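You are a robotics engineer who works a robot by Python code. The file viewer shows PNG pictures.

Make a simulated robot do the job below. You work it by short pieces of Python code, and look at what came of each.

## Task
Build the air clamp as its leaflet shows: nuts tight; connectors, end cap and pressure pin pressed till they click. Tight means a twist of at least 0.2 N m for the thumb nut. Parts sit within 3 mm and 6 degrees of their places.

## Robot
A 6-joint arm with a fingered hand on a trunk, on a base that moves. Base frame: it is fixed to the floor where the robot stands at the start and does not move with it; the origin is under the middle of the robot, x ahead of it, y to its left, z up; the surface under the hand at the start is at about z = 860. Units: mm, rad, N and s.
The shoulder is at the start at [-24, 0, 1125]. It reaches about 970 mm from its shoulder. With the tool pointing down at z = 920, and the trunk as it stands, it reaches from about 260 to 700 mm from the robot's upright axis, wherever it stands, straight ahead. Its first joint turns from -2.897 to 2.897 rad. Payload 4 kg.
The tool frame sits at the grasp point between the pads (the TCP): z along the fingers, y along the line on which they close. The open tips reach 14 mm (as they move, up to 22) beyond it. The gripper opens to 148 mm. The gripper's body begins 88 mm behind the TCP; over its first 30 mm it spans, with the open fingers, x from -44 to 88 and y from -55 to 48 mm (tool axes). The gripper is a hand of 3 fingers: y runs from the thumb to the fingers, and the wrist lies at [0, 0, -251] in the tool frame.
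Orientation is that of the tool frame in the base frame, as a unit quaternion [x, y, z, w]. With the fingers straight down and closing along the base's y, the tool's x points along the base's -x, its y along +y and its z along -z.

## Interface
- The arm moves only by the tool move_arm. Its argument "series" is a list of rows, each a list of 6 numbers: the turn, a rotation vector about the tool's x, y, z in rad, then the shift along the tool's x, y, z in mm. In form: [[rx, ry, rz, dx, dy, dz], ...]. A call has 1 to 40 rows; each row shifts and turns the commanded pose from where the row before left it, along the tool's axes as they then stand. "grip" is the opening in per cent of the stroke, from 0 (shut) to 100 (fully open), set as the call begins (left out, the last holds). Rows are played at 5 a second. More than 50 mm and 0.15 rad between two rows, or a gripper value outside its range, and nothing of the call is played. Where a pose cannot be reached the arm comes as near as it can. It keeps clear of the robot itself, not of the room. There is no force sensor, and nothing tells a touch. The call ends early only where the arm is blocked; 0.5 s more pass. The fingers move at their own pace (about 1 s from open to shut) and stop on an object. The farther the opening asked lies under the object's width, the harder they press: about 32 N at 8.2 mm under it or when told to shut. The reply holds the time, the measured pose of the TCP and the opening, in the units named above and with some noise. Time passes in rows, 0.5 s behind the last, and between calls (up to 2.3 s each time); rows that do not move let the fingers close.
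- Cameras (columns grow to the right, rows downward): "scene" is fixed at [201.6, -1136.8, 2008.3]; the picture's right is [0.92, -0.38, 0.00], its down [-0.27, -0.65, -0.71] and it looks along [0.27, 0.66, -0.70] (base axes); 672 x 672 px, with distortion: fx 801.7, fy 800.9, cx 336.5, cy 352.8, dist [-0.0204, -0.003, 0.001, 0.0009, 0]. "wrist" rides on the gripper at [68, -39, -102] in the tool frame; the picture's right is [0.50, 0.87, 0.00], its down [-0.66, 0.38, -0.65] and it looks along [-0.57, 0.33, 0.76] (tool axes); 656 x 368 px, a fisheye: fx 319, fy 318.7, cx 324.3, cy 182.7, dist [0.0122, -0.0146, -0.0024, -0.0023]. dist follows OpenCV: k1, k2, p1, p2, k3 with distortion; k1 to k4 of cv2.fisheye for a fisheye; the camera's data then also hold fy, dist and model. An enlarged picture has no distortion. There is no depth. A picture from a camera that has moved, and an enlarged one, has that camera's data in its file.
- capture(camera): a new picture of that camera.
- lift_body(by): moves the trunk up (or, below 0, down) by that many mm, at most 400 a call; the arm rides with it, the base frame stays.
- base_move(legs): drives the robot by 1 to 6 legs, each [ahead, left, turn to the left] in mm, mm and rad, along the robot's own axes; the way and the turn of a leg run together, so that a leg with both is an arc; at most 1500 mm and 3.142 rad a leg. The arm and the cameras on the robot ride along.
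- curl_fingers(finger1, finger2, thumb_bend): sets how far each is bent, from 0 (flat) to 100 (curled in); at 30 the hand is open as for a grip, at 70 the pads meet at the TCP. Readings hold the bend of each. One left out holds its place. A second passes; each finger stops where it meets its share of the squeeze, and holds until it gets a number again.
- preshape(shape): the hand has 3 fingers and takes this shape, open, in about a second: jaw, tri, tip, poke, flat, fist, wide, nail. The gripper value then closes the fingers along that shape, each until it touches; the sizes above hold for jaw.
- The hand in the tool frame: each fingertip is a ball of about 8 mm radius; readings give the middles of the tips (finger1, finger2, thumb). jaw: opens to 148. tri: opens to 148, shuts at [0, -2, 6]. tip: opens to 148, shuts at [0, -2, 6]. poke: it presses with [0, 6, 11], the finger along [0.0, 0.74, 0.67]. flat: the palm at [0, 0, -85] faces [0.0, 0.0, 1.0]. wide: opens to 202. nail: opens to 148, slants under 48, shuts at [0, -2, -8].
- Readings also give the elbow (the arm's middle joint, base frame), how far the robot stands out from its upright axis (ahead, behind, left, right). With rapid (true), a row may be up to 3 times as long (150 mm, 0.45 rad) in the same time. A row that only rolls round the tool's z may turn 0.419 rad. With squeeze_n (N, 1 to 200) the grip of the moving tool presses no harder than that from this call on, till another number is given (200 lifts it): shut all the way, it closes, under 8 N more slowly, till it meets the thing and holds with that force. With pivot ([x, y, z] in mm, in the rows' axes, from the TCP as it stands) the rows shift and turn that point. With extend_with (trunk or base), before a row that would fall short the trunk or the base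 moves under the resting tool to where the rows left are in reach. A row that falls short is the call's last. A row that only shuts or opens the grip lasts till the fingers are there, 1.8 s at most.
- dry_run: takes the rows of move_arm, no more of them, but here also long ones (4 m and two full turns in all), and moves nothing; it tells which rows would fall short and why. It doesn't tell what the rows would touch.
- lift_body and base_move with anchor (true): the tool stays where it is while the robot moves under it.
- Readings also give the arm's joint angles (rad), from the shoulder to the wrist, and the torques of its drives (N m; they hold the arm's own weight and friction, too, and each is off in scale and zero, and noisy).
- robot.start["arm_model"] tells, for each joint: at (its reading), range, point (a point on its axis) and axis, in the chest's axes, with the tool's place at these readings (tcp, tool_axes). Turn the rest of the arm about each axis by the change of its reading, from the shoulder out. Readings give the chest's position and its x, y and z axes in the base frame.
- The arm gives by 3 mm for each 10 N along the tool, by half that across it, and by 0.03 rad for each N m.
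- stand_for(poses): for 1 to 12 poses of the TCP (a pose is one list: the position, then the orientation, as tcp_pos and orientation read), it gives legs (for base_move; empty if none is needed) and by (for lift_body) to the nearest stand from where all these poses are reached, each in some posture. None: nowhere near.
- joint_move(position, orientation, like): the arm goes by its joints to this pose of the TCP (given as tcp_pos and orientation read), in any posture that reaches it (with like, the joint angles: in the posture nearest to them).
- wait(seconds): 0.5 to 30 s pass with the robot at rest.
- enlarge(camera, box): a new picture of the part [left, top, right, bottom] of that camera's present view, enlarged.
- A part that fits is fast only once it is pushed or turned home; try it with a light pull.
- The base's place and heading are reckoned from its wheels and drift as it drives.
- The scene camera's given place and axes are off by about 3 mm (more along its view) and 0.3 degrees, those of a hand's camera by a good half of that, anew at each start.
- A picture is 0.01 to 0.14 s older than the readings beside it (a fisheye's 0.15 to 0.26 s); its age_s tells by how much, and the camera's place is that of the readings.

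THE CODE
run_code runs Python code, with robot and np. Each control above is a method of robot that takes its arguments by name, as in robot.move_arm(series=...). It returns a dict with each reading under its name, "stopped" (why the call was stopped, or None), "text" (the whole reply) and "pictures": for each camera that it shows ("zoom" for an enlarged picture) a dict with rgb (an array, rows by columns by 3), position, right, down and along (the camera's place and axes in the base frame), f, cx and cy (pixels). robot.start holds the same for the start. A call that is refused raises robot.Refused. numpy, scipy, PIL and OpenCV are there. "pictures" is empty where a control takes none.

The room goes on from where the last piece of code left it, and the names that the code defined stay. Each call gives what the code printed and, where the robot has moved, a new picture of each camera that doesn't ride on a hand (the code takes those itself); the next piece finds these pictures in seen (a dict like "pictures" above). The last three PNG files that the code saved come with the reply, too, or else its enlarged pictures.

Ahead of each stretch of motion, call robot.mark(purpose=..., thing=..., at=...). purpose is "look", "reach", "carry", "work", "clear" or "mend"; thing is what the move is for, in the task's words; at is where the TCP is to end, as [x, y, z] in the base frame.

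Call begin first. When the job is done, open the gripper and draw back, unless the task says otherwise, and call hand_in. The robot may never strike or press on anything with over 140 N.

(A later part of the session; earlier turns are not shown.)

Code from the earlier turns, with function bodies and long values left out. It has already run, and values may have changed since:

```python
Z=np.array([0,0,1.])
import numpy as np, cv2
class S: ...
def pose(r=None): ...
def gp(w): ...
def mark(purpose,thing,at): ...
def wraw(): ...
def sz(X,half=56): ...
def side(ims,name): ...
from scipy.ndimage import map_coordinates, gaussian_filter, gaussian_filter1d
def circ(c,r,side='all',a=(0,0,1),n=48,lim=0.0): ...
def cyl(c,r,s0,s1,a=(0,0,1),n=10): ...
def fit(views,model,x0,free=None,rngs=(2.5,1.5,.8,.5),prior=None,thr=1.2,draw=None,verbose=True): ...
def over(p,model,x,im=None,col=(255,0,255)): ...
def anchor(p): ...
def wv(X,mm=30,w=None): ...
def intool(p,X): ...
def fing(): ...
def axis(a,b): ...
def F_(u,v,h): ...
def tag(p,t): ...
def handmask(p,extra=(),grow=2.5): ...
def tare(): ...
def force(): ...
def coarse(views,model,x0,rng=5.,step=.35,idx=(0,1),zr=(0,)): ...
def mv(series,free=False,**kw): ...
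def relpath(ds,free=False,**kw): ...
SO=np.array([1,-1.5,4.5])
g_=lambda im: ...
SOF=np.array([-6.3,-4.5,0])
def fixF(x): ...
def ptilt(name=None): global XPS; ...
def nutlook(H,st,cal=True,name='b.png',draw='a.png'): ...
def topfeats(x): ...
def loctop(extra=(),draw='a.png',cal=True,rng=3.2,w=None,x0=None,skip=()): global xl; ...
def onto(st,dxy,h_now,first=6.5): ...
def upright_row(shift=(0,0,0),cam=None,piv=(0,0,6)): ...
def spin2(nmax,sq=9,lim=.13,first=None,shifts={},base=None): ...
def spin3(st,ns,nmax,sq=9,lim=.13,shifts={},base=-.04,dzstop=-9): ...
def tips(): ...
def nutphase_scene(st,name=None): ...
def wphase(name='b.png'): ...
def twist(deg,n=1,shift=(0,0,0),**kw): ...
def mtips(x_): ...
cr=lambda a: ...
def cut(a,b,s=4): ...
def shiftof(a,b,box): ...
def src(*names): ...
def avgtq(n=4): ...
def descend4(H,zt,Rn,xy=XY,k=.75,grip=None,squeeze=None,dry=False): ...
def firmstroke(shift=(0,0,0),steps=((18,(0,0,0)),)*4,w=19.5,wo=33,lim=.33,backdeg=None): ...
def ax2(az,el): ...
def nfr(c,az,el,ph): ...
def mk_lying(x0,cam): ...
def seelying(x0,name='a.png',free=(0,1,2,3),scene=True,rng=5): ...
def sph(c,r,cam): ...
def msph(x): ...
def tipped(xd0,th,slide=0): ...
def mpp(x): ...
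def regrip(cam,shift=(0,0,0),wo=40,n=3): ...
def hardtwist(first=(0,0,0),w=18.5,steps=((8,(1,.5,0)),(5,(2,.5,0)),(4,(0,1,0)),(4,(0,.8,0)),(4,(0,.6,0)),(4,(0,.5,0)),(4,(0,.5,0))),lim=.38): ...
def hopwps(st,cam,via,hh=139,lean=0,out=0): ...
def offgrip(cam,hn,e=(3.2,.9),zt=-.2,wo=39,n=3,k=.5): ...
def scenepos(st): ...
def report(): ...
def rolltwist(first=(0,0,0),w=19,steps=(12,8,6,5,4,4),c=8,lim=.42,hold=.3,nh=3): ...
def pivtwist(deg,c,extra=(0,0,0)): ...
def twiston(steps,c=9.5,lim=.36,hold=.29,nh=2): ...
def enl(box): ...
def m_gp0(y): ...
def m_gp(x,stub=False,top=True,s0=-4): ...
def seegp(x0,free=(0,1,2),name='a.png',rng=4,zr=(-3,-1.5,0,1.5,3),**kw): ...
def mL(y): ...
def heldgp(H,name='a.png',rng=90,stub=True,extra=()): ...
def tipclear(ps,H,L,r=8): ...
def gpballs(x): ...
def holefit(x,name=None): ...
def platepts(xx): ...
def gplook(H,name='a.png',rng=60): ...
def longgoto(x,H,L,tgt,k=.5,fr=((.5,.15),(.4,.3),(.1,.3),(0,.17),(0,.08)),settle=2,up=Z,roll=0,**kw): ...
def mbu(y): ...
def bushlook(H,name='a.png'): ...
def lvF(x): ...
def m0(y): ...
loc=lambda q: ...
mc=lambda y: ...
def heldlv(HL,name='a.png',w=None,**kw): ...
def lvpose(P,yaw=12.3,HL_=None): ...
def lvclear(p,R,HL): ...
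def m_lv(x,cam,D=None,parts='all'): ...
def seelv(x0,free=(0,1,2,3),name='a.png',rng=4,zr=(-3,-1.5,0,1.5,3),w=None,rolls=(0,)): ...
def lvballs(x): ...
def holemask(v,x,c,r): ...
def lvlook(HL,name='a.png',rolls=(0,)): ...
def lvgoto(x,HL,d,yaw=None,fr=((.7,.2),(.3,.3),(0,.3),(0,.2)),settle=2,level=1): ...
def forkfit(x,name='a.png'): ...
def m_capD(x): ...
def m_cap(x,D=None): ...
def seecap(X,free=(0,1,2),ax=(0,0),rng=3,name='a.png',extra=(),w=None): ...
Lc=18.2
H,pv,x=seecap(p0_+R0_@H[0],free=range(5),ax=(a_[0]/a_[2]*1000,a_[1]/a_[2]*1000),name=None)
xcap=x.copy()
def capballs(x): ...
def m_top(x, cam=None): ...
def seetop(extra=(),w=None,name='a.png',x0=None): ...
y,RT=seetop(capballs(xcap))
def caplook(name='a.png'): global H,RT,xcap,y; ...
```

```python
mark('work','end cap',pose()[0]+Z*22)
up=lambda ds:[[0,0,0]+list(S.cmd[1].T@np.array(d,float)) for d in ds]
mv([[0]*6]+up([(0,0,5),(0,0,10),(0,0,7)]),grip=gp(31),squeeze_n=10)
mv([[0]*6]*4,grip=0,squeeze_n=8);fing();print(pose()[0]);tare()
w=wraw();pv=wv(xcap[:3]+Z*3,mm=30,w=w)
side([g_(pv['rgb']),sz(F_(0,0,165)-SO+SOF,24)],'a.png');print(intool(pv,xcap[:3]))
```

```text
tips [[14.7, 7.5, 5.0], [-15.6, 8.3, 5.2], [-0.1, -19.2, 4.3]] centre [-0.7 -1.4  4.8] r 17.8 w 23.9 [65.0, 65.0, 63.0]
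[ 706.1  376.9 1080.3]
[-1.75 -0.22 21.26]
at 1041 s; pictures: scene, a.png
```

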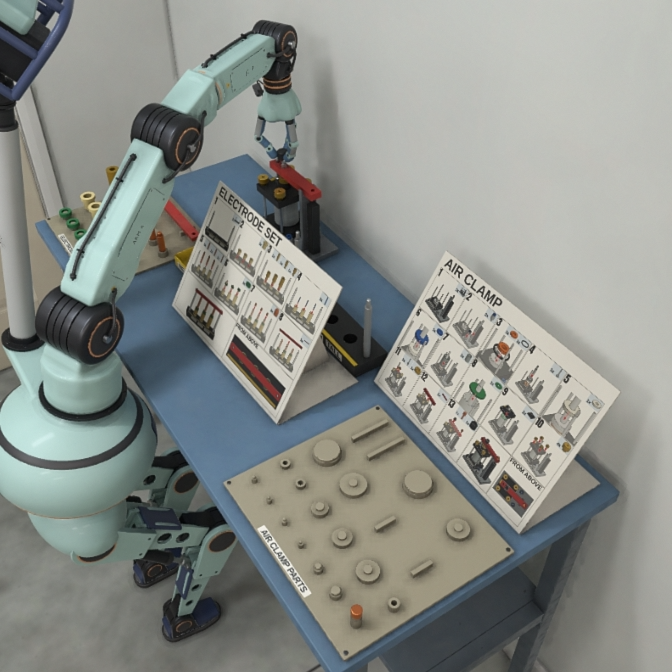

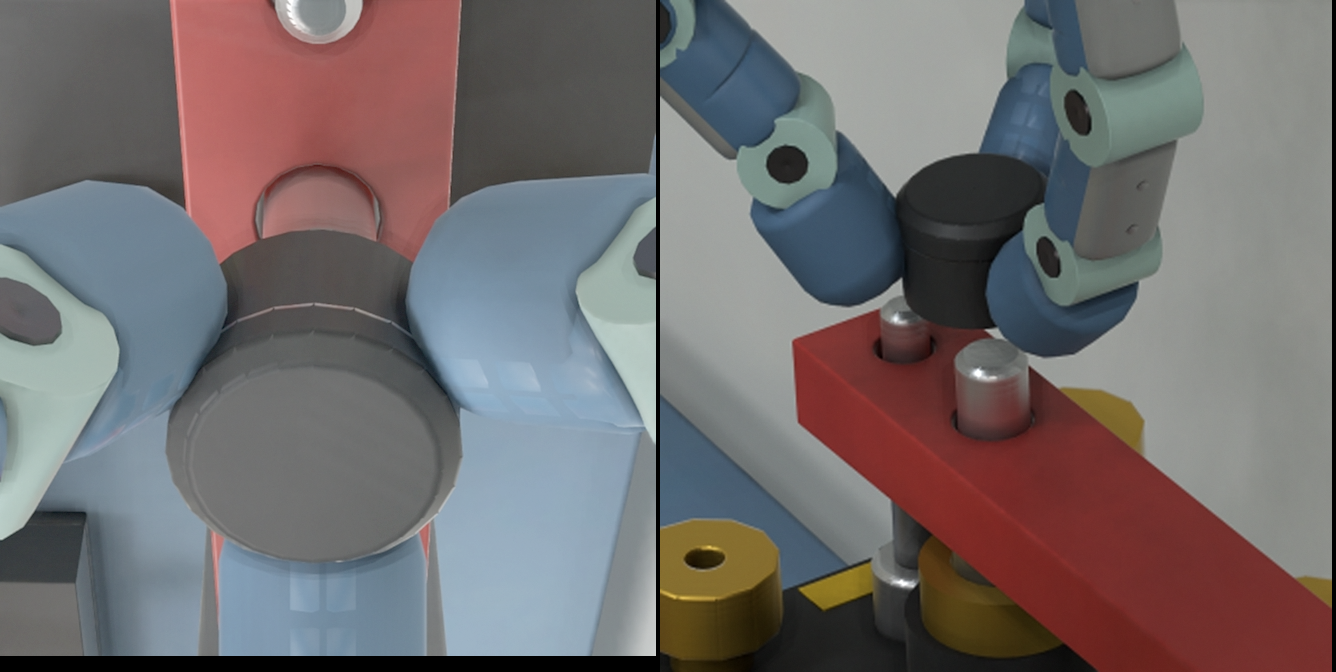

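```python
print(S.r['text'][:600]);print(gp(31),gp(19),gp(39))
H=(np.array([-1.5,0.,-1.]),H[1])
caplook()
```

```text
time: 1040.8
tcp_pos: [706.1, 376.9, 1080.3]
orientation: [0.809, 0.587, -0.004, 0.02]
width: 23.9
shape: tri
bend: [65.0, 65.0, 63.0]
fingertips: [[14.7, 7.5, 5.0], [-15.6, 8.3, 5.2], [-0.1, -19.2, 4.3]]
joint angles: [-0.456, 0.569, 0.0, 0.784, -0.122, 1.628, 0.939]
joint torques: [-1.9, -23.55, 1.29, -6.69, -0.08, -0.11, -0.1]
elbow: [421.4, 186.2, 1276.1]
joints allow a turn about the tool's z of: [1.92, -3.84]
trunk travel left (down, up): [-176.0, 141.0]
robot x, y, heading: [219.9, 46.1, 0.182]
stands out: [593.0, 313.0, 358.0, 260.0]
chest position: [153.4, 34.3, 1031.3]
chest axes: [[
20.974289580514206 12.855209742895804 26.38700947225981
fit [705.76, 374.92, 1081.76, -43.88, 22.52] sd [0.04, 0.12, 0.17, 4.14, 2.67] n 100 / 210 inl 94 med 0.057
in tool [-2.03  0.33 -1.4 ] [-0.021, -0.023, -1.0] t 1040.8
fit [706.81, 374.16, 1040.1, 12.35, 0.13, -0.49, 11.6, 0.31, -0.16, 7.1] sd [0.01, 0.02, 0.04, 0.01] n 134 / 152 inl 128 med 0.021
cap rim - rod top [-0.48  0.8  11.89] gap to lever 23.49 tilt [-44.  23.]
at 1041 s; pictures: a.png
```

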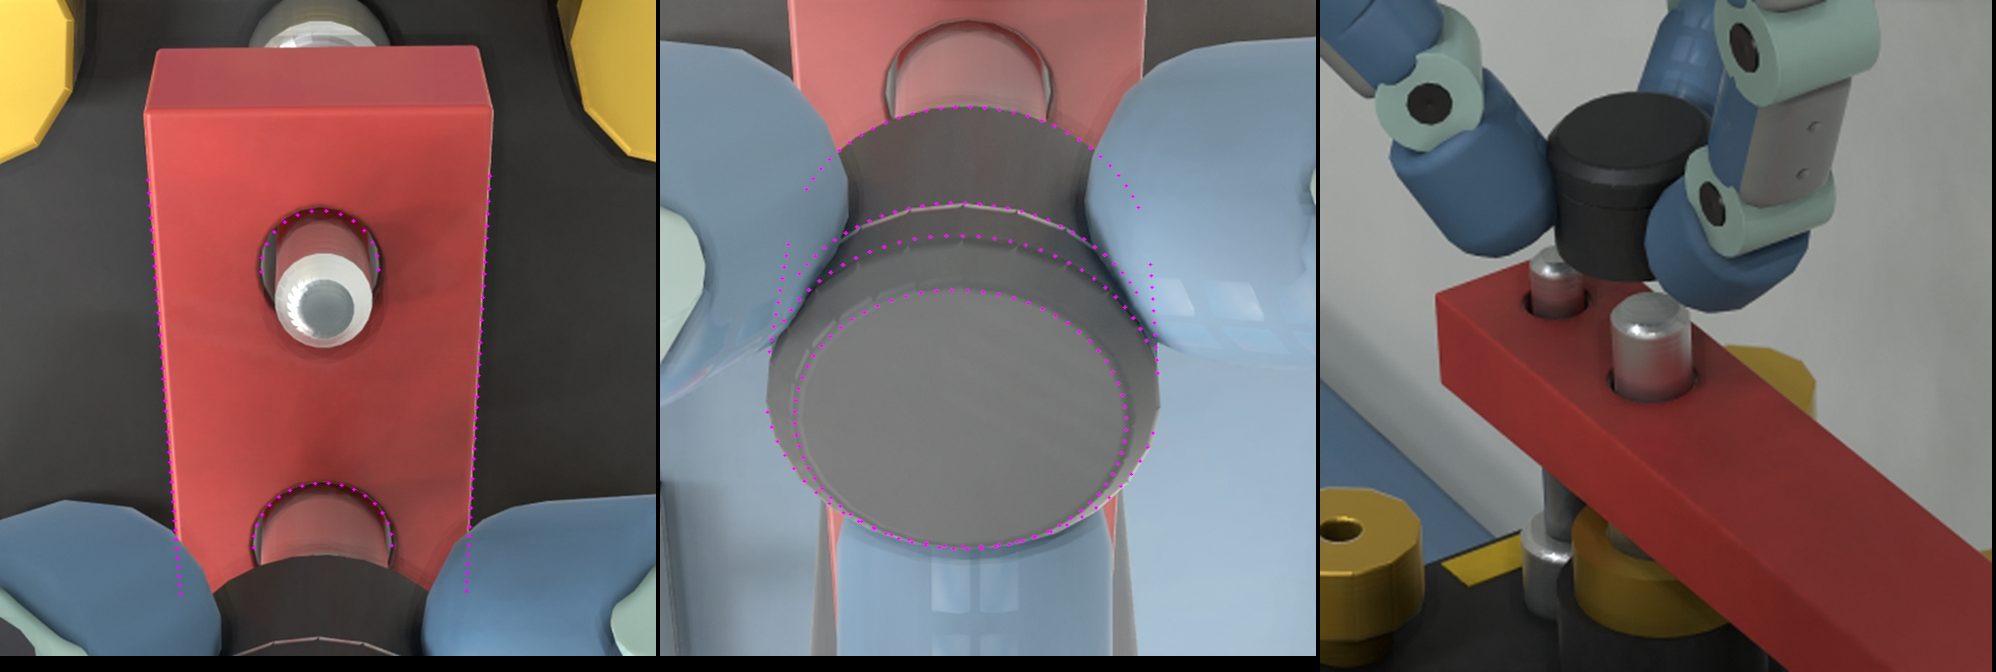

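```python
tare();mark('mend','end cap',pose()[0]-Z*21)
relpath([(.3,.1,-4.5),(.1,.1,-5),(0,0,-3.5),(0,-.1,-3),(-.1,-.2,-3),(0,0,-2.5),(0,0,0),(0,0,0)]);force();fing();caplook()
```

```text
at [705.4, 376.5, 1058.5] w 24.0 t 1042.5
force on hand [-0.6 -0.1 -0.5] moment [-0.05 -0.12 -0.  ]
tips [[14.7, 7.5, 5.0], [-15.6, 8.3, 5.2], [-0.1, -19.2, 4.3]] centre [-0.7 -1.4  4.8] r 17.8 w 24.0 [65.0, 65.0, 63.0]
fit [705.06, 374.88, 1060.72, -52.24, 16.23] sd [0.05, 0.12, 0.17, 5.16, 3.11] n 103 / 210 inl 89 med 0.059
in tool [-1.72  0.24 -2.16] [-0.031, -0.027, -0.999] t 1042.5
fit [705.54, 374.04, 1040.18, 12.36, 0.13, -0.49, 11.6, 0.31, -0.16, 7.1] sd [0.01, 0.03, 0.06, 0.01] n 88 / 152 inl 84 med 0.025
cap rim - rod top [ 0.23  1.   -9.23] gap to lever 2.37 tilt [-52.  16.]
at 1043 s; pictures: scene, a.png
```

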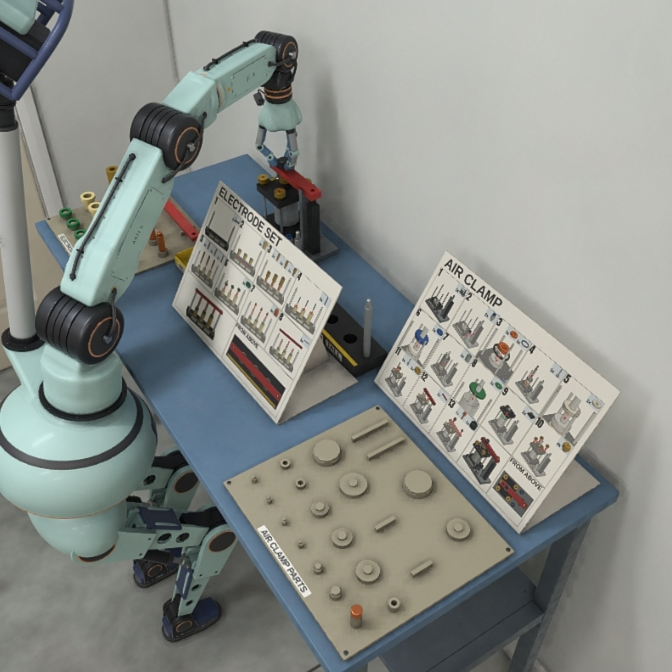

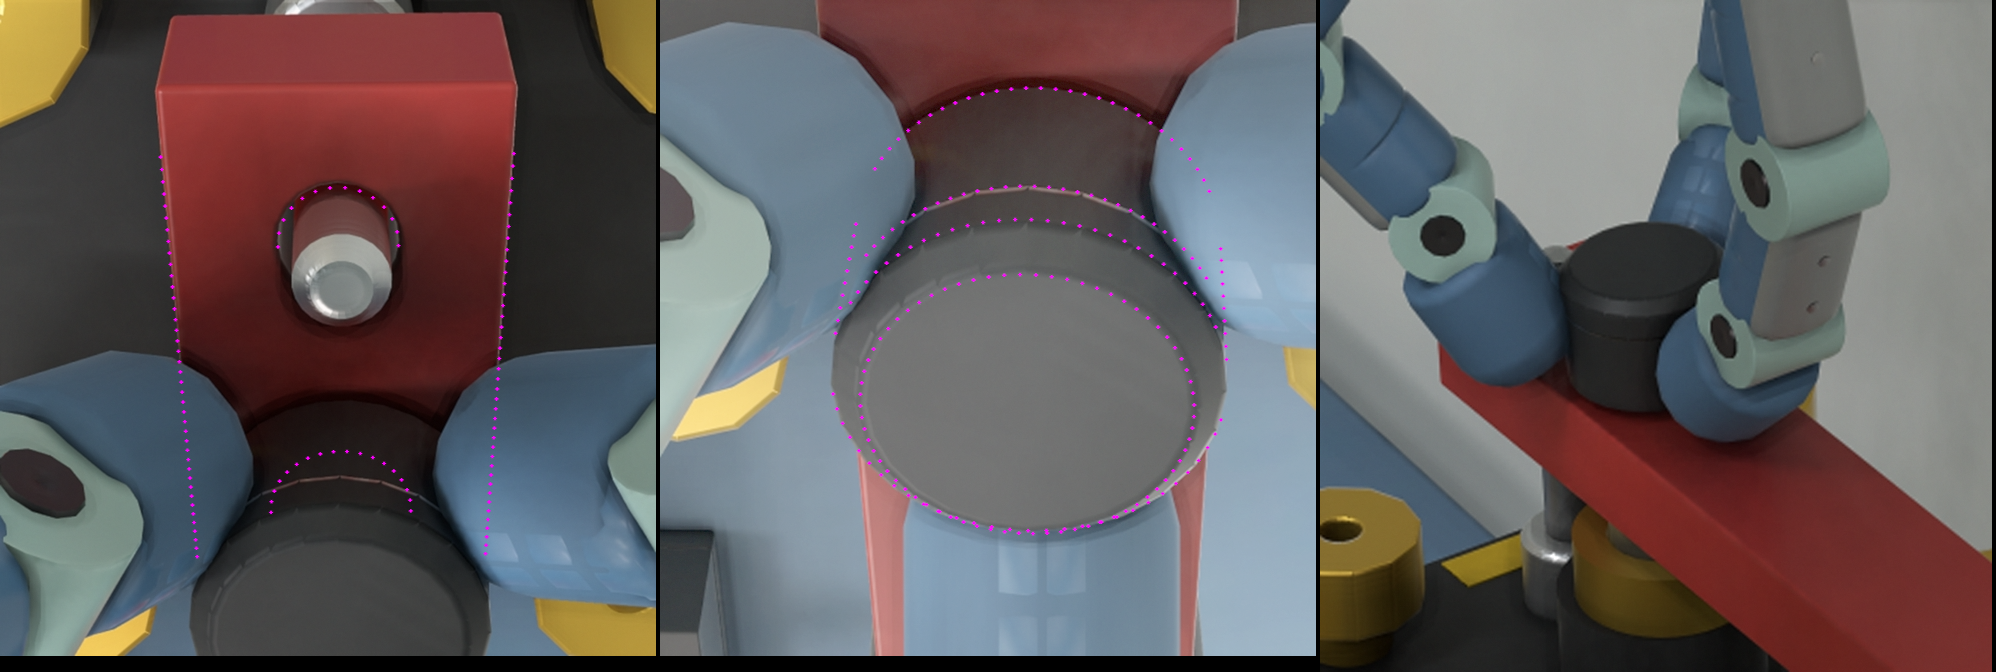

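```python
mark('work','end cap',pose()[0])
mv([[0]*6]*2,grip=gp(40),squeeze_n=20);fing();force();print(S.r['time'])
caplook()
```

```text
tips [[23.8, 13.6, 6.2], [-23.9, 13.8, 5.7], [0.1, -28.2, 5.6]] centre [-0.1 -0.5  5.8] r 27.7 w 40.3 [59.0, 59.0, 59.0]
force on hand [-0.4 -0.6 -0.4] moment [ 0.08 -0.02  0.02]
1043.7
fit [705.7, 374.44, 1059.72, -5.53, 1.52] sd [0.02, 0.05, 0.08, 1.44, 1.38] n 183 / 210 inl 169 med 0.038
in tool [-2.02  0.89 -1.03] [-0.03, 0.022, -0.999] t 1043.7
fit [705.59, 374.08, 1040.06, 12.44, 0.13, -0.49, 11.6, 0.31, -0.16, 7.1] sd [0.01, 0.02, 0.03, 0.02] n 111 / 152 inl 104 med 0.016
cap rim - rod top [ -0.02   0.79 -10.14] gap to lever 1.46 tilt [-6.  2.]
at 1044 s; pictures: scene, a.png
```

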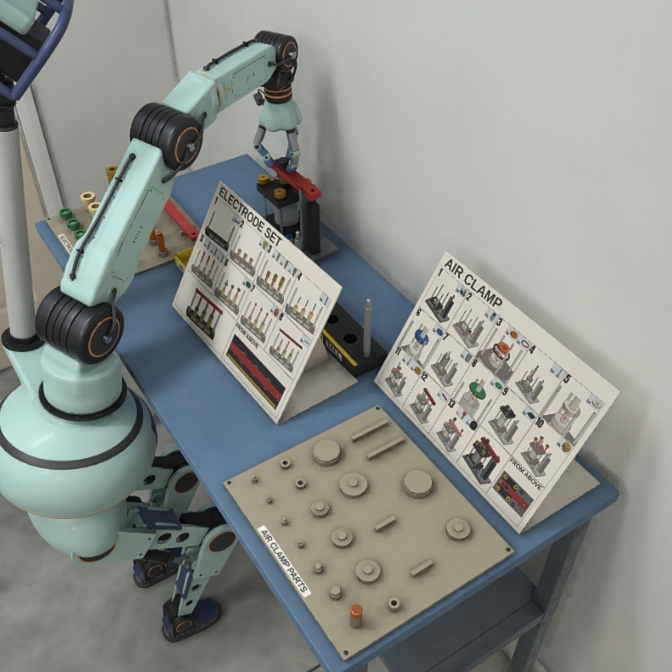

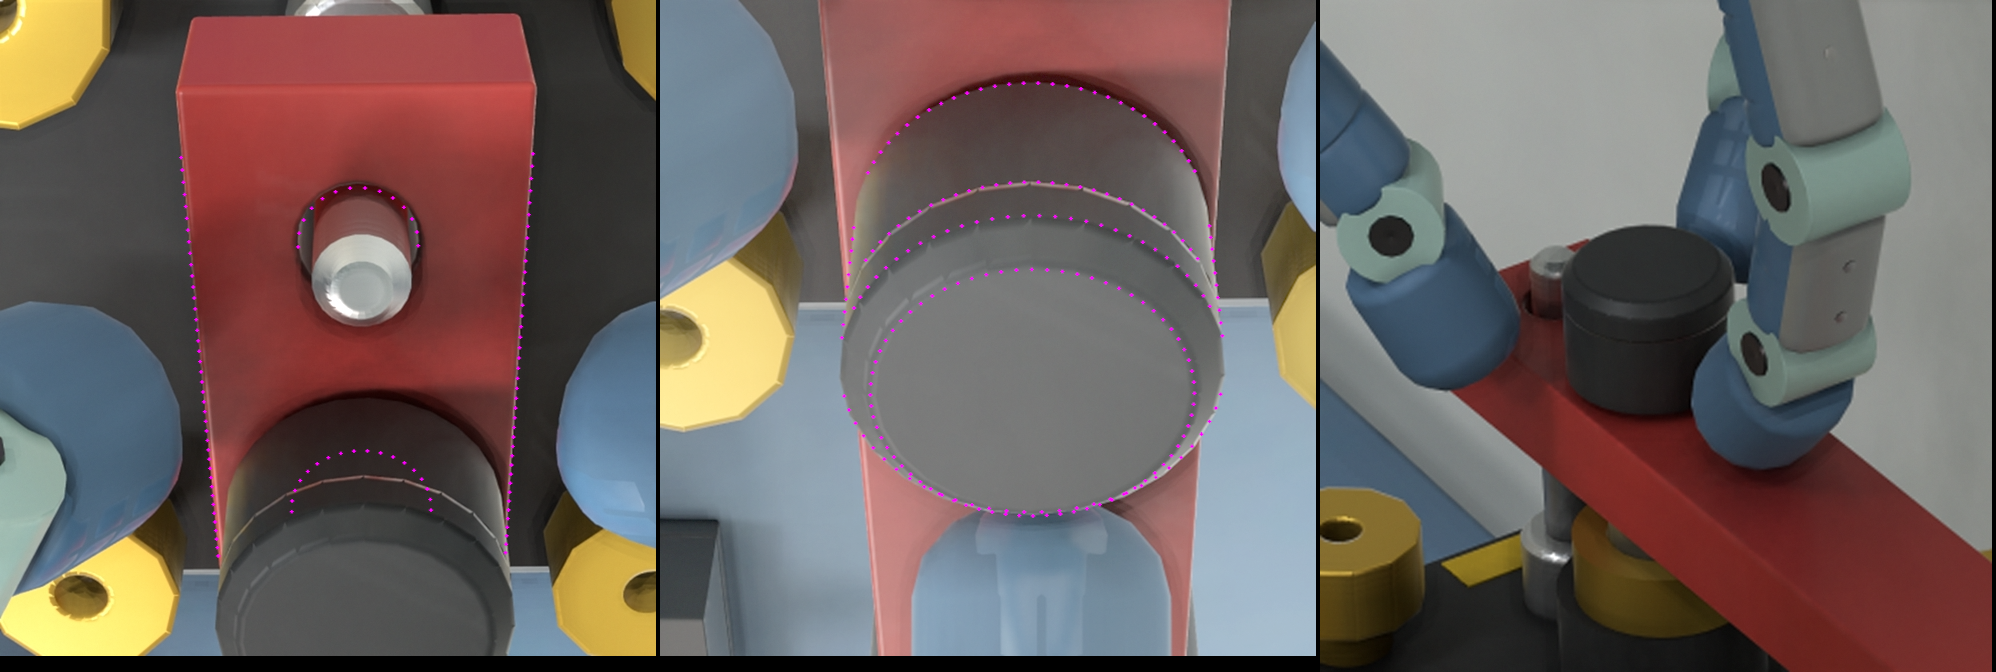

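```python
XS=F_(0,0,156)-SO+SOF
ref0=sz(XS,16)
def scap(im,x0=None):
    m=lambda x:[circ(x[:3]-Z*2.66,12.9,'far',n=60,lim=.1),circ(x[:3],10.7,'all',n=60),circ(x[:3]-Z*18.2,12.9,'near',n=60,lim=.2),cyl(x[:3],12.9,-16,-4,n=10)]
    return m
mark('work','end cap',pose()[0]+Z*23)
mv(up([(0,0,6),(0.2,0,10),(.2,0,7)]))
mv([[0]*6]*3,grip=0,squeeze_n=10);fing();print(pose()[0],S.r['time']);tare()
w=wraw();pv=wv(xcap[:3]+Z*3,mm=30,w=w);ref1=sz(XS,16)
side([g_(pv['rgb']),g_(ref0['rgb']),g_(ref1['rgb'])],'a.png');print(intool(pv,xcap[:3]))
```

```text
tips [[5.6, 2.4, 6.4], [-6.1, 3.5, 5.7], [0.8, -6.8, 6.3]] centre [-0.6 -0.2  6.1] r 6.7 w 0.0 [70.0, 70.0, 70.0]
[ 706.   377.  1080.1] 1046.8
[-1.92 -0.05 20.45]
at 1047 s; pictures: scene
```

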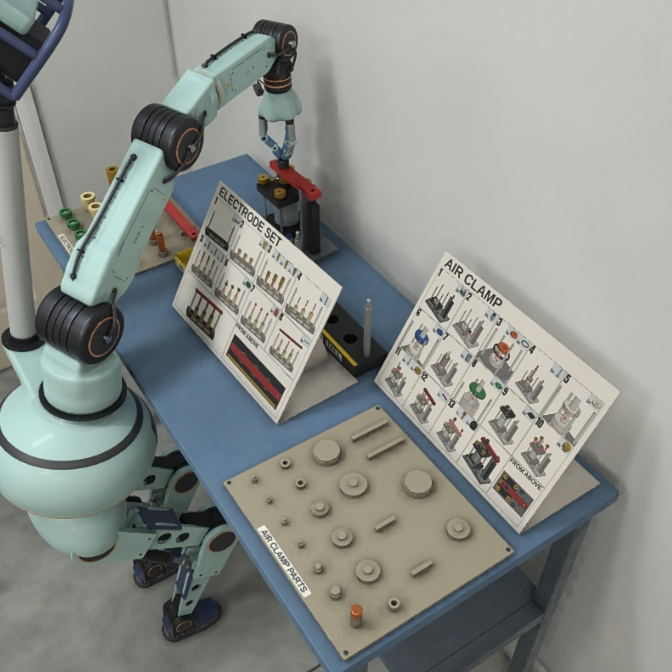

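View /workdir/runs/start0/a.png

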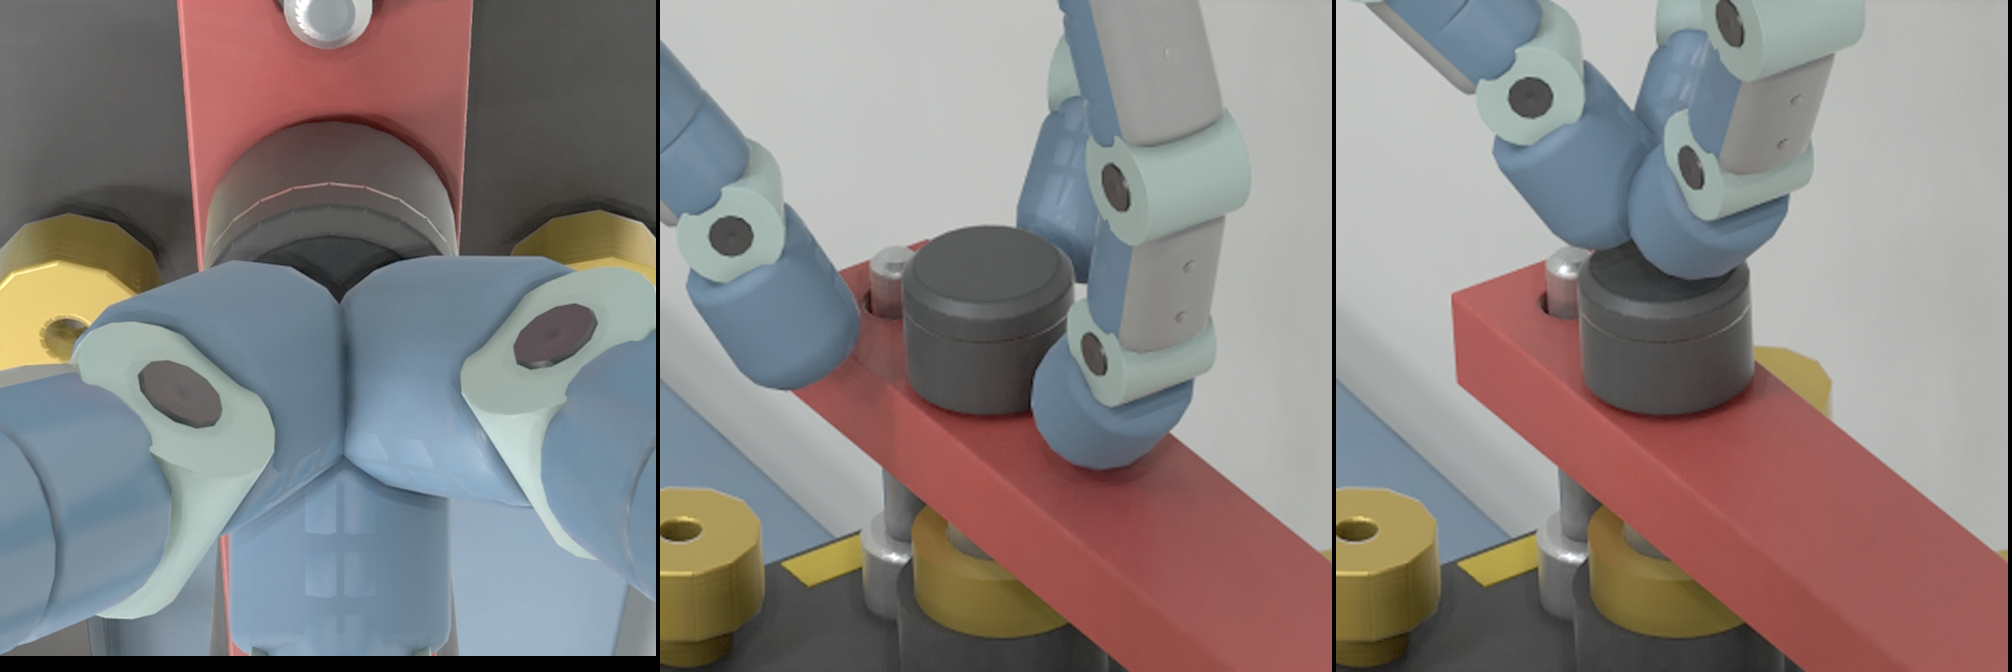

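```python
def rimshift(im,ref,u=(300,380),v=(380,440)):
    # vertical place of the cap's lower edge in the scene enlargement
    o=[]
    for q in (ref,im):
        a=q['rgb'][v[0]:v[1],u[0]:u[1],0].astype(float).mean(1);lo,hi=a[:8].mean(),a[-8:].mean();k=np.argmax(a>lo+(hi-lo)*.5);o.append(v[0]+k-(a[k]-(lo+hi)/2)/(a[k]-a[k-1]))
    pxmm=im['f']/np.linalg.norm(XS-im['position']);el=np.cos(np.arcsin((im['position']-XS)[2]/np.linalg.norm(XS-im['position'])))
    return round((o[1]-o[0])/pxmm/el,2)
mark('work','end cap',pose()[0]-Z*9)
relpath([(0,0,-3.5),(0,0,-3),(0,0,-2.5),(0,0,-2),(0,0,0),(0,0,0)]);force();fing()
im=sz(XS,16);print('cap sank by',rimshift(im,ref1));side([g_(wv(xcap[:3],mm=26)['rgb']),g_(im['rgb'])],'b.png')
```

```text
at [705.1, 376.1, 1075.4] w 0.0 t 1048.1
force on hand [ 1.   0.4 12.6] moment [-0.04  0.03 -0.05]
tips [[4.9, 3.1, 6.2], [-6.1, 3.5, 5.7], [-0.5, -6.4, 5.9]] centre [-0.7  0.   5.9] r 6.4 w 0.0 [71.0, 70.0, 70.0]
cap sank by 0.56
at 1048 s; pictures: scene, b.png
```

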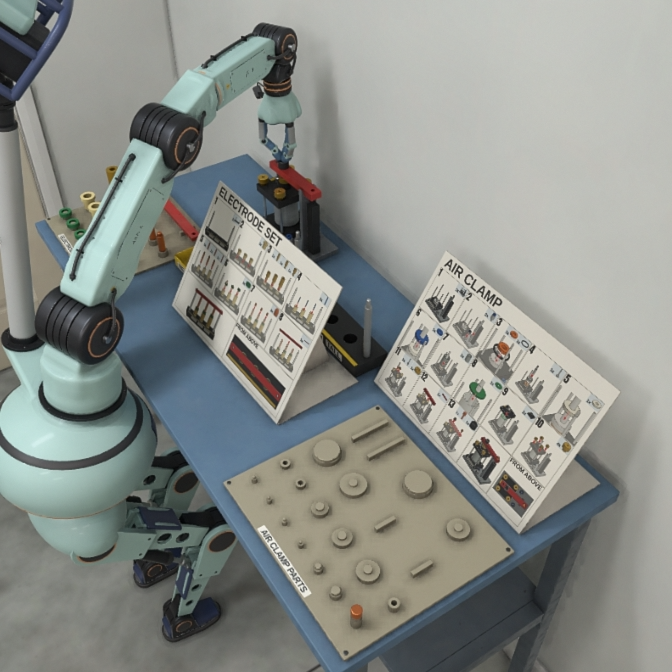

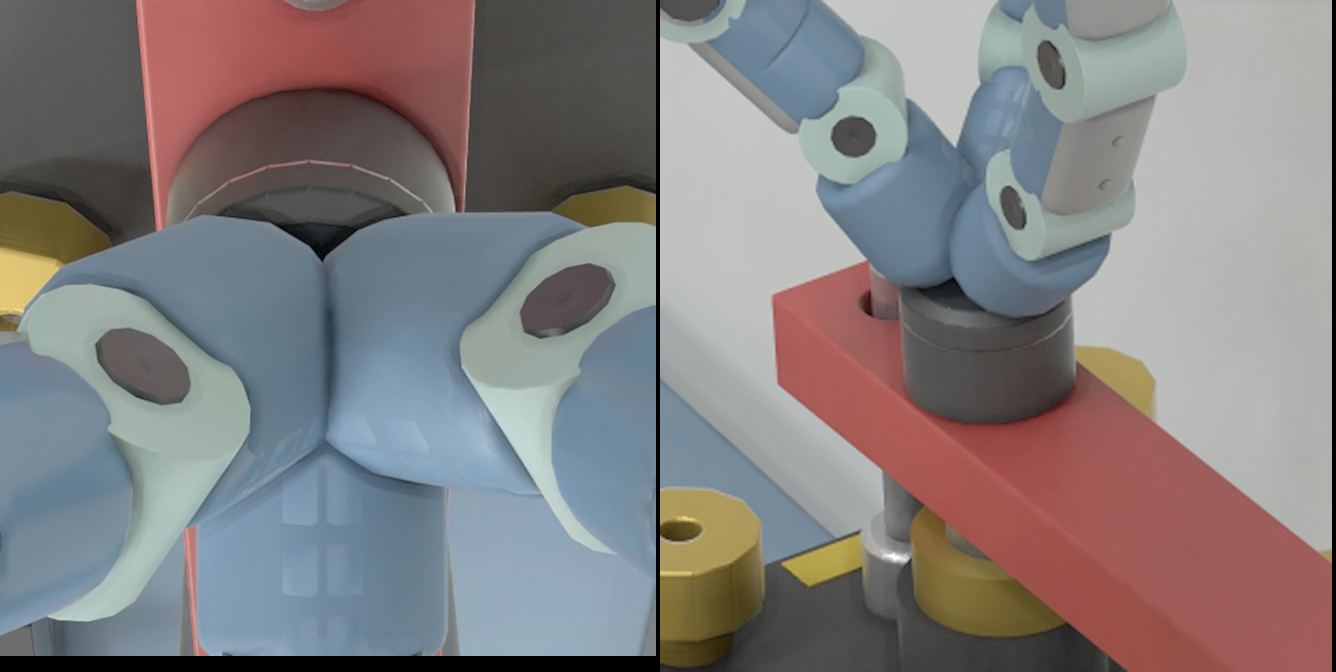

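```python
def seam(q,u=(305,345),v=(325,365)):
    a=q['rgb'][v[0]:v[1],u[0]:u[1]].astype(float).mean((1,2));d=a-gaussian_filter(a,3);k=np.argmax(d[3:-3])+3
    return v[0]+k+.5*(d[k-1]-d[k+1])/(d[k-1]-2*d[k]+d[k+1])
pxz=ref1['f']/np.linalg.norm(XS-ref1['position'])*np.cos(np.arcsin((ref1['position']-XS)[2]/np.linalg.norm(XS-ref1['position'])))
print('px/mm',pxz,'seam',seam(ref0),seam(ref1),seam(im),'sank',(seam(im)-seam(ref1))/pxz)
mark('work','end cap',pose()[0]-Z*2)
relpath([(0,0,-3),(0,0,-3),(0,0,0),(0,0,0)]);force();fing()
im2=sz(XS,16);print('sank',(seam(im2)-seam(ref1))/pxz);side([g_(im['rgb']),g_(im2['rgb'])],'b.png')
```

```text
px/mm 5.553533431717002 seam 344.72539559453423 344.6044632313216 353.3105137841945 sank 1.5676596998861019
at [704.7, 376.3, 1075.1] w 0.0 t 1049.0
force on hand [ 1.6 -0.7 25.9] moment [0.23 0.03 0.01]
tips [[4.9, 3.1, 6.2], [-6.1, 3.5, 5.7], [0.1, -6.7, 4.6]] centre [-0.7 -0.2  5.5] r 6.5 w 0.0 [71.0, 70.0, 70.0]
sank 0.5277913508377106
at 1049 s; pictures: scene, b.png
```

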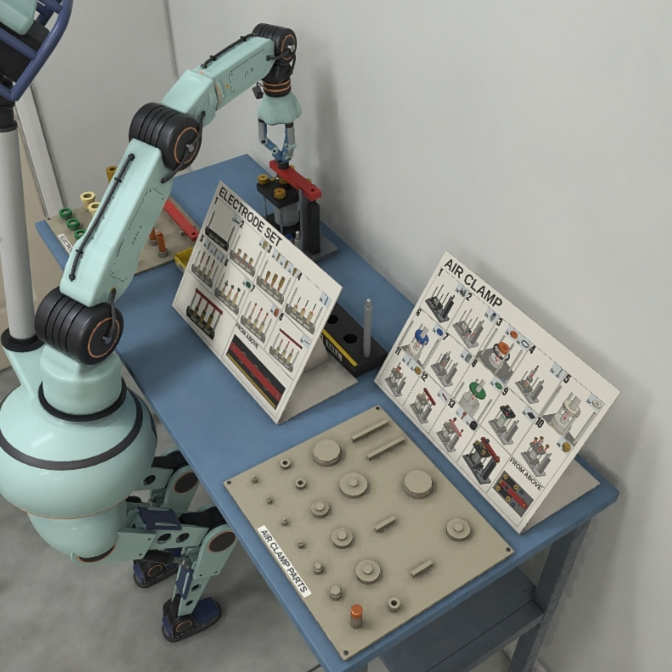

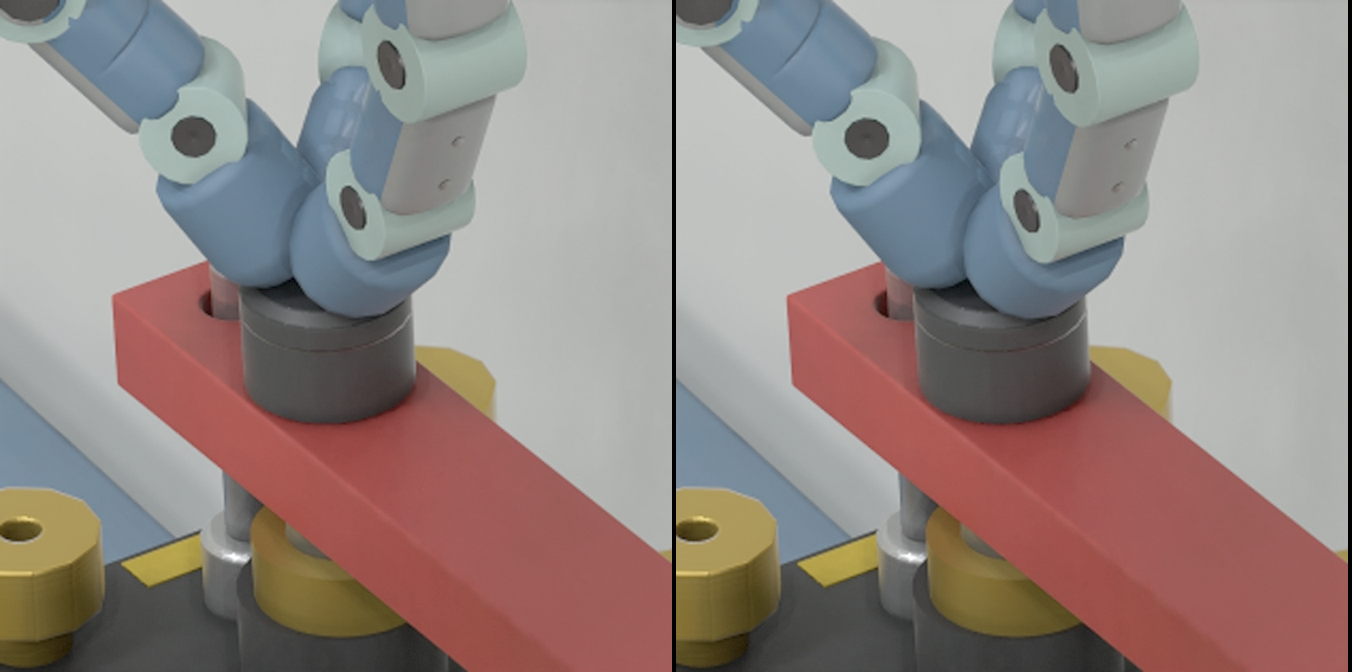

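```python
print(S.cmd[0]);z0=S.cmd[0][2]
mark('work','end cap',np.r_[pose()[0][:2],1060.3])
mv(up([(0,0,7),(0,0,1079.5-z0-7)]))
im3=sz(XS,16)
mv([[0]*6]*1+up([(0,0,-5),(0,0,-8),(0,0,-5.5),(0,0,0),(0,0,0)]),grip=gp(38),squeeze_n=20);fing();print(pose()[0],S.cmd[0]);tare()
caplook();ref2=sz(XS,16)
```

```text
[ 705.77  376.57 1064.37]
tips [[24.0, 14.2, 6.2], [-23.4, 14.5, 6.1], [0.4, -26.6, 5.5]] centre [0.2 0.7 5.9] r 27.3 w 37.2 [60.0, 60.0, 60.0]
[ 705.5  377.8 1059.8] [ 705.77  376.57 1061.  ]
fit [705.81, 374.79, 1058.33, -3.82, -0.33] sd [0.02, 0.07, 0.1, 2.08, 1.89] n 189 / 210 inl 175 med 0.051
in tool [-2.72  1.19  1.59] [-0.03, 0.024, -0.999] t 1051.8
fit [705.73, 374.7, 1039.63, 12.36, 0.13, -0.49, 11.6, 0.31, -0.16, 7.1] sd [0.01, 0.02, 0.04, 0.01] n 99 / 152 inl 98 med 0.022
cap rim - rod top [ -0.08   0.55 -11.1 ] gap to lever 0.5 tilt [-4. -0.]
at 1052 s; pictures: scene, a.png
```

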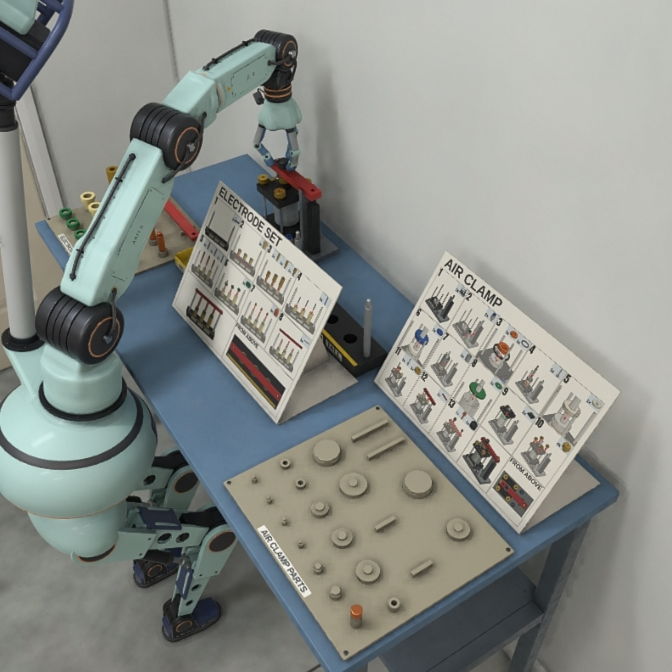

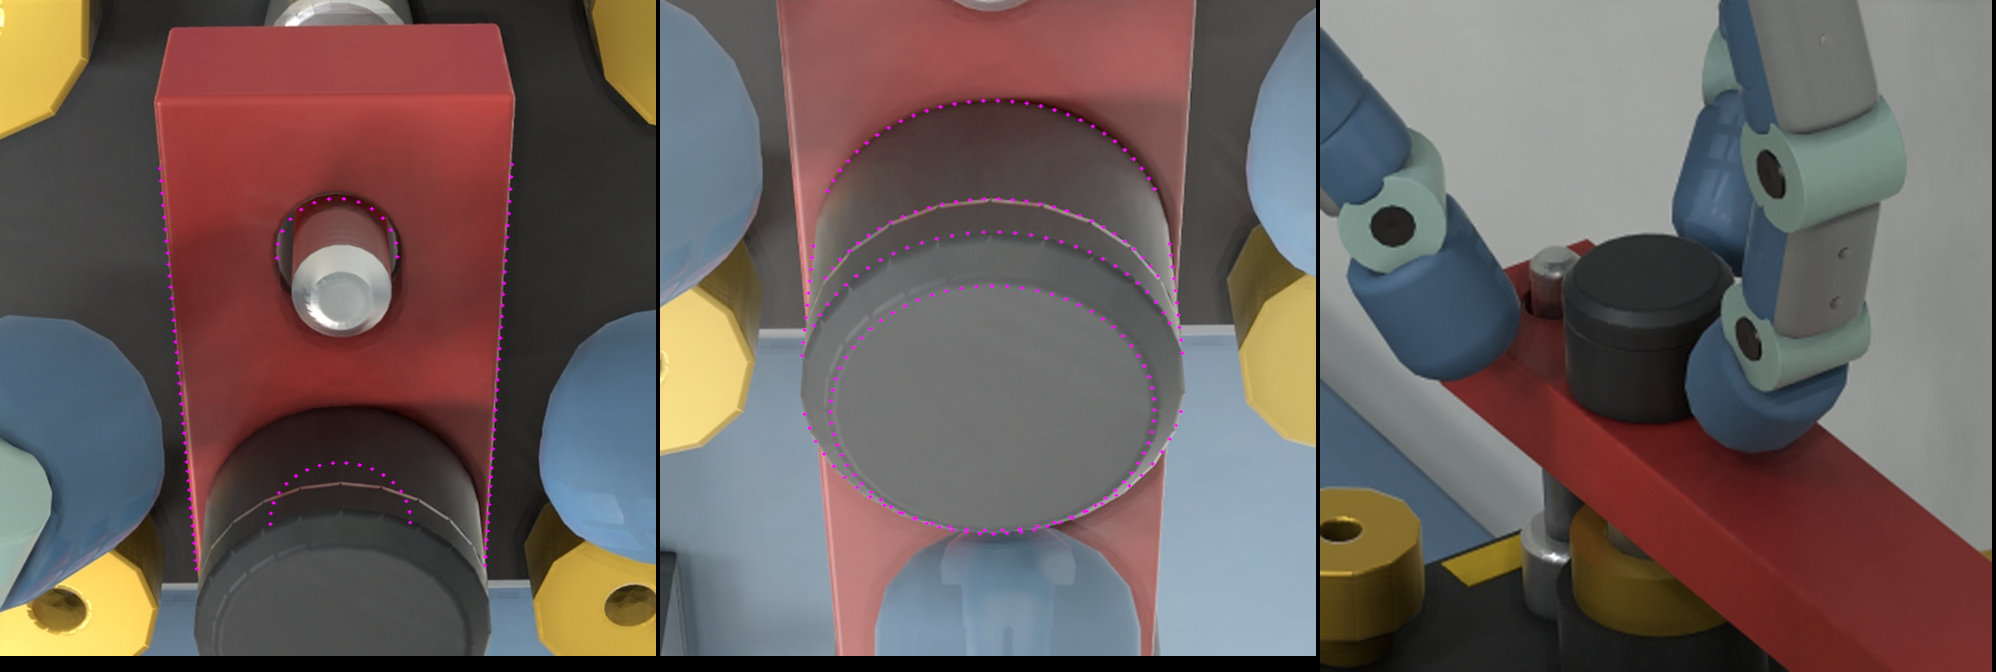

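```python
mark('work','end cap',pose()[0]+Z*4)
mv([[0,0,0,-.8,.4,0]]+[[0]*6]*2,grip=gp(20),squeeze_n=9);fing();tare();ref3=sz(XS,16)
mv(up([(0,0,2),(0,0,2.5),(0,0,0),(0,0,0)]));print(pose()[0]);force();fing()
caplook(None);im4=sz(XS,16);side([g_(ref3['rgb']),g_(im4['rgb'])],'b.png')
```

```text
tips [[14.9, 9.2, 4.5], [-16.1, 9.6, 4.3], [0.0, -18.0, 5.5]] centre [-0.7  0.1  4.8] r 18.1 w 22.8 [65.0, 64.0, 64.0]
[ 705.5  377.5 1063.8]
force on hand [-0.9  0.2 -5.6] moment [-0.09  0.03  0.01]
tips [[14.9, 9.2, 4.5], [-16.1, 9.6, 4.3], [-0.4, -17.4, 6.1]] centre [-0.7  0.5  5. ] r 17.9 w 22.8 [65.0, 64.0, 64.0]
fit [706.35, 375.41, 1061.5, -16.24, 11.31] sd [0.05, 0.11, 0.15, 5.28, 3.01] n 96 / 210 inl 92 med 0.059
in tool [-1.65  1.4   2.39] [-0.025, 0.006, -1.0] t 1054.1
fit [705.73, 377.87, 1043.68, 12.35, 0.13, -0.49, 11.6, 0.31, -0.16, 7.1] sd [0.02, 0.05, 0.09, 0.03] n 83 / 152 inl 75 med 0.039
cap rim - rod top [  0.68  -2.21 -11.97] gap to lever -0.37 tilt [-16.  11.]
at 1054 s; pictures: scene, b.png
```

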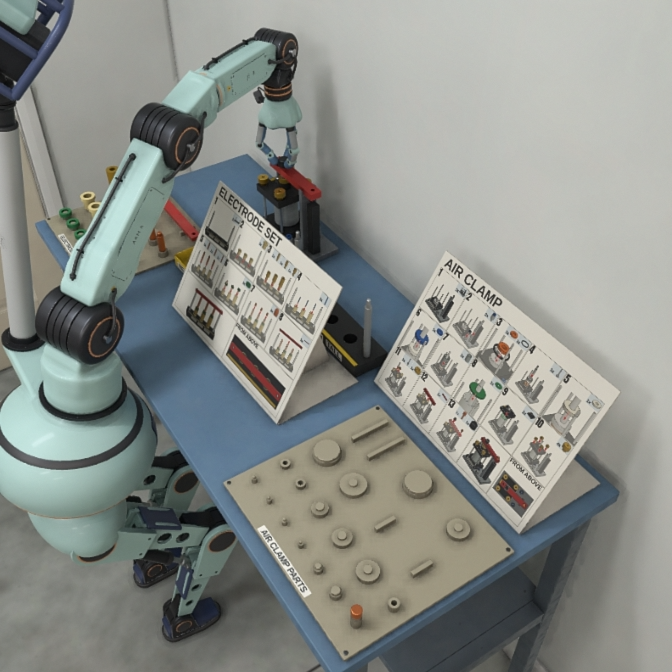

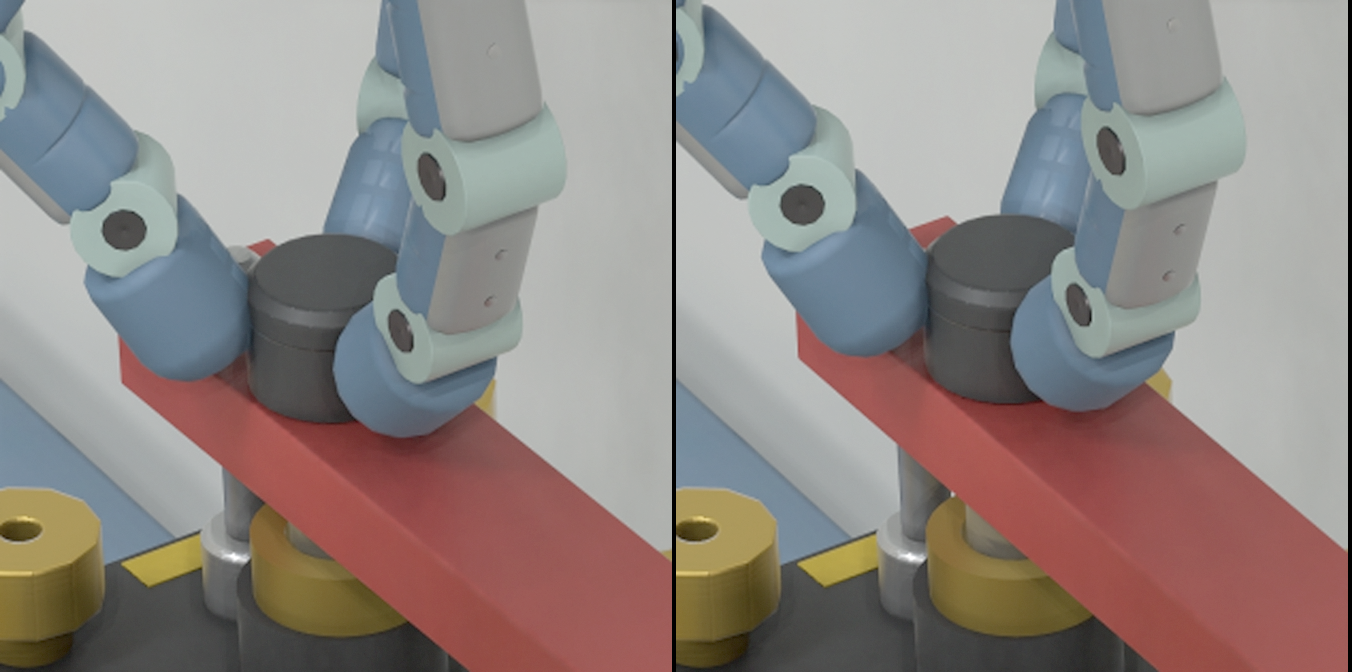

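```python
mark('work','end cap',pose()[0]-Z*5)
mv(up([(0,0,-2.8),(0,0,-2.7),(0,0,0)]));print(pose()[0]);force()
mark('clear','end cap',pose()[0])
mv([[0]*6]*2,grip=gp(40),squeeze_n=20);fing()
caplook(None);im5=sz(XS,16);side([g_(ref2['rgb']),g_(im5['rgb'])],'b.png')
```

```text
[ 704.8  377.3 1060. ]
force on hand [-0.9  0.1 -0.3] moment [ 0.05 -0.16 -0.  ]
tips [[24.4, 13.5, 6.1], [-23.6, 13.7, 5.7], [0.5, -28.0, 6.6]] centre [ 0.3 -0.3  6.1] r 27.7 w 40.7 [59.0, 59.0, 59.0]
fit [705.46, 374.21, 1060.24, -1.34, 2.66] sd [0.02, 0.07, 0.11, 2.14, 2.11] n 183 / 210 inl 176 med 0.053
in tool [-2.52  0.86  0.86] [-0.03, 0.024, -0.999] t 1056.0
fit [705.19, 374.38, 1041.63, 12.36, 0.13, -0.49, 11.6, 0.31, -0.16, 7.1] sd [0.01, 0.04, 0.06, 0.01] n 104 / 152 inl 91 med 0.030
cap rim - rod top [  0.06   0.23 -11.19] gap to lever 0.41 tilt [-1.  3.]
at 1056 s; pictures: scene, b.png
```

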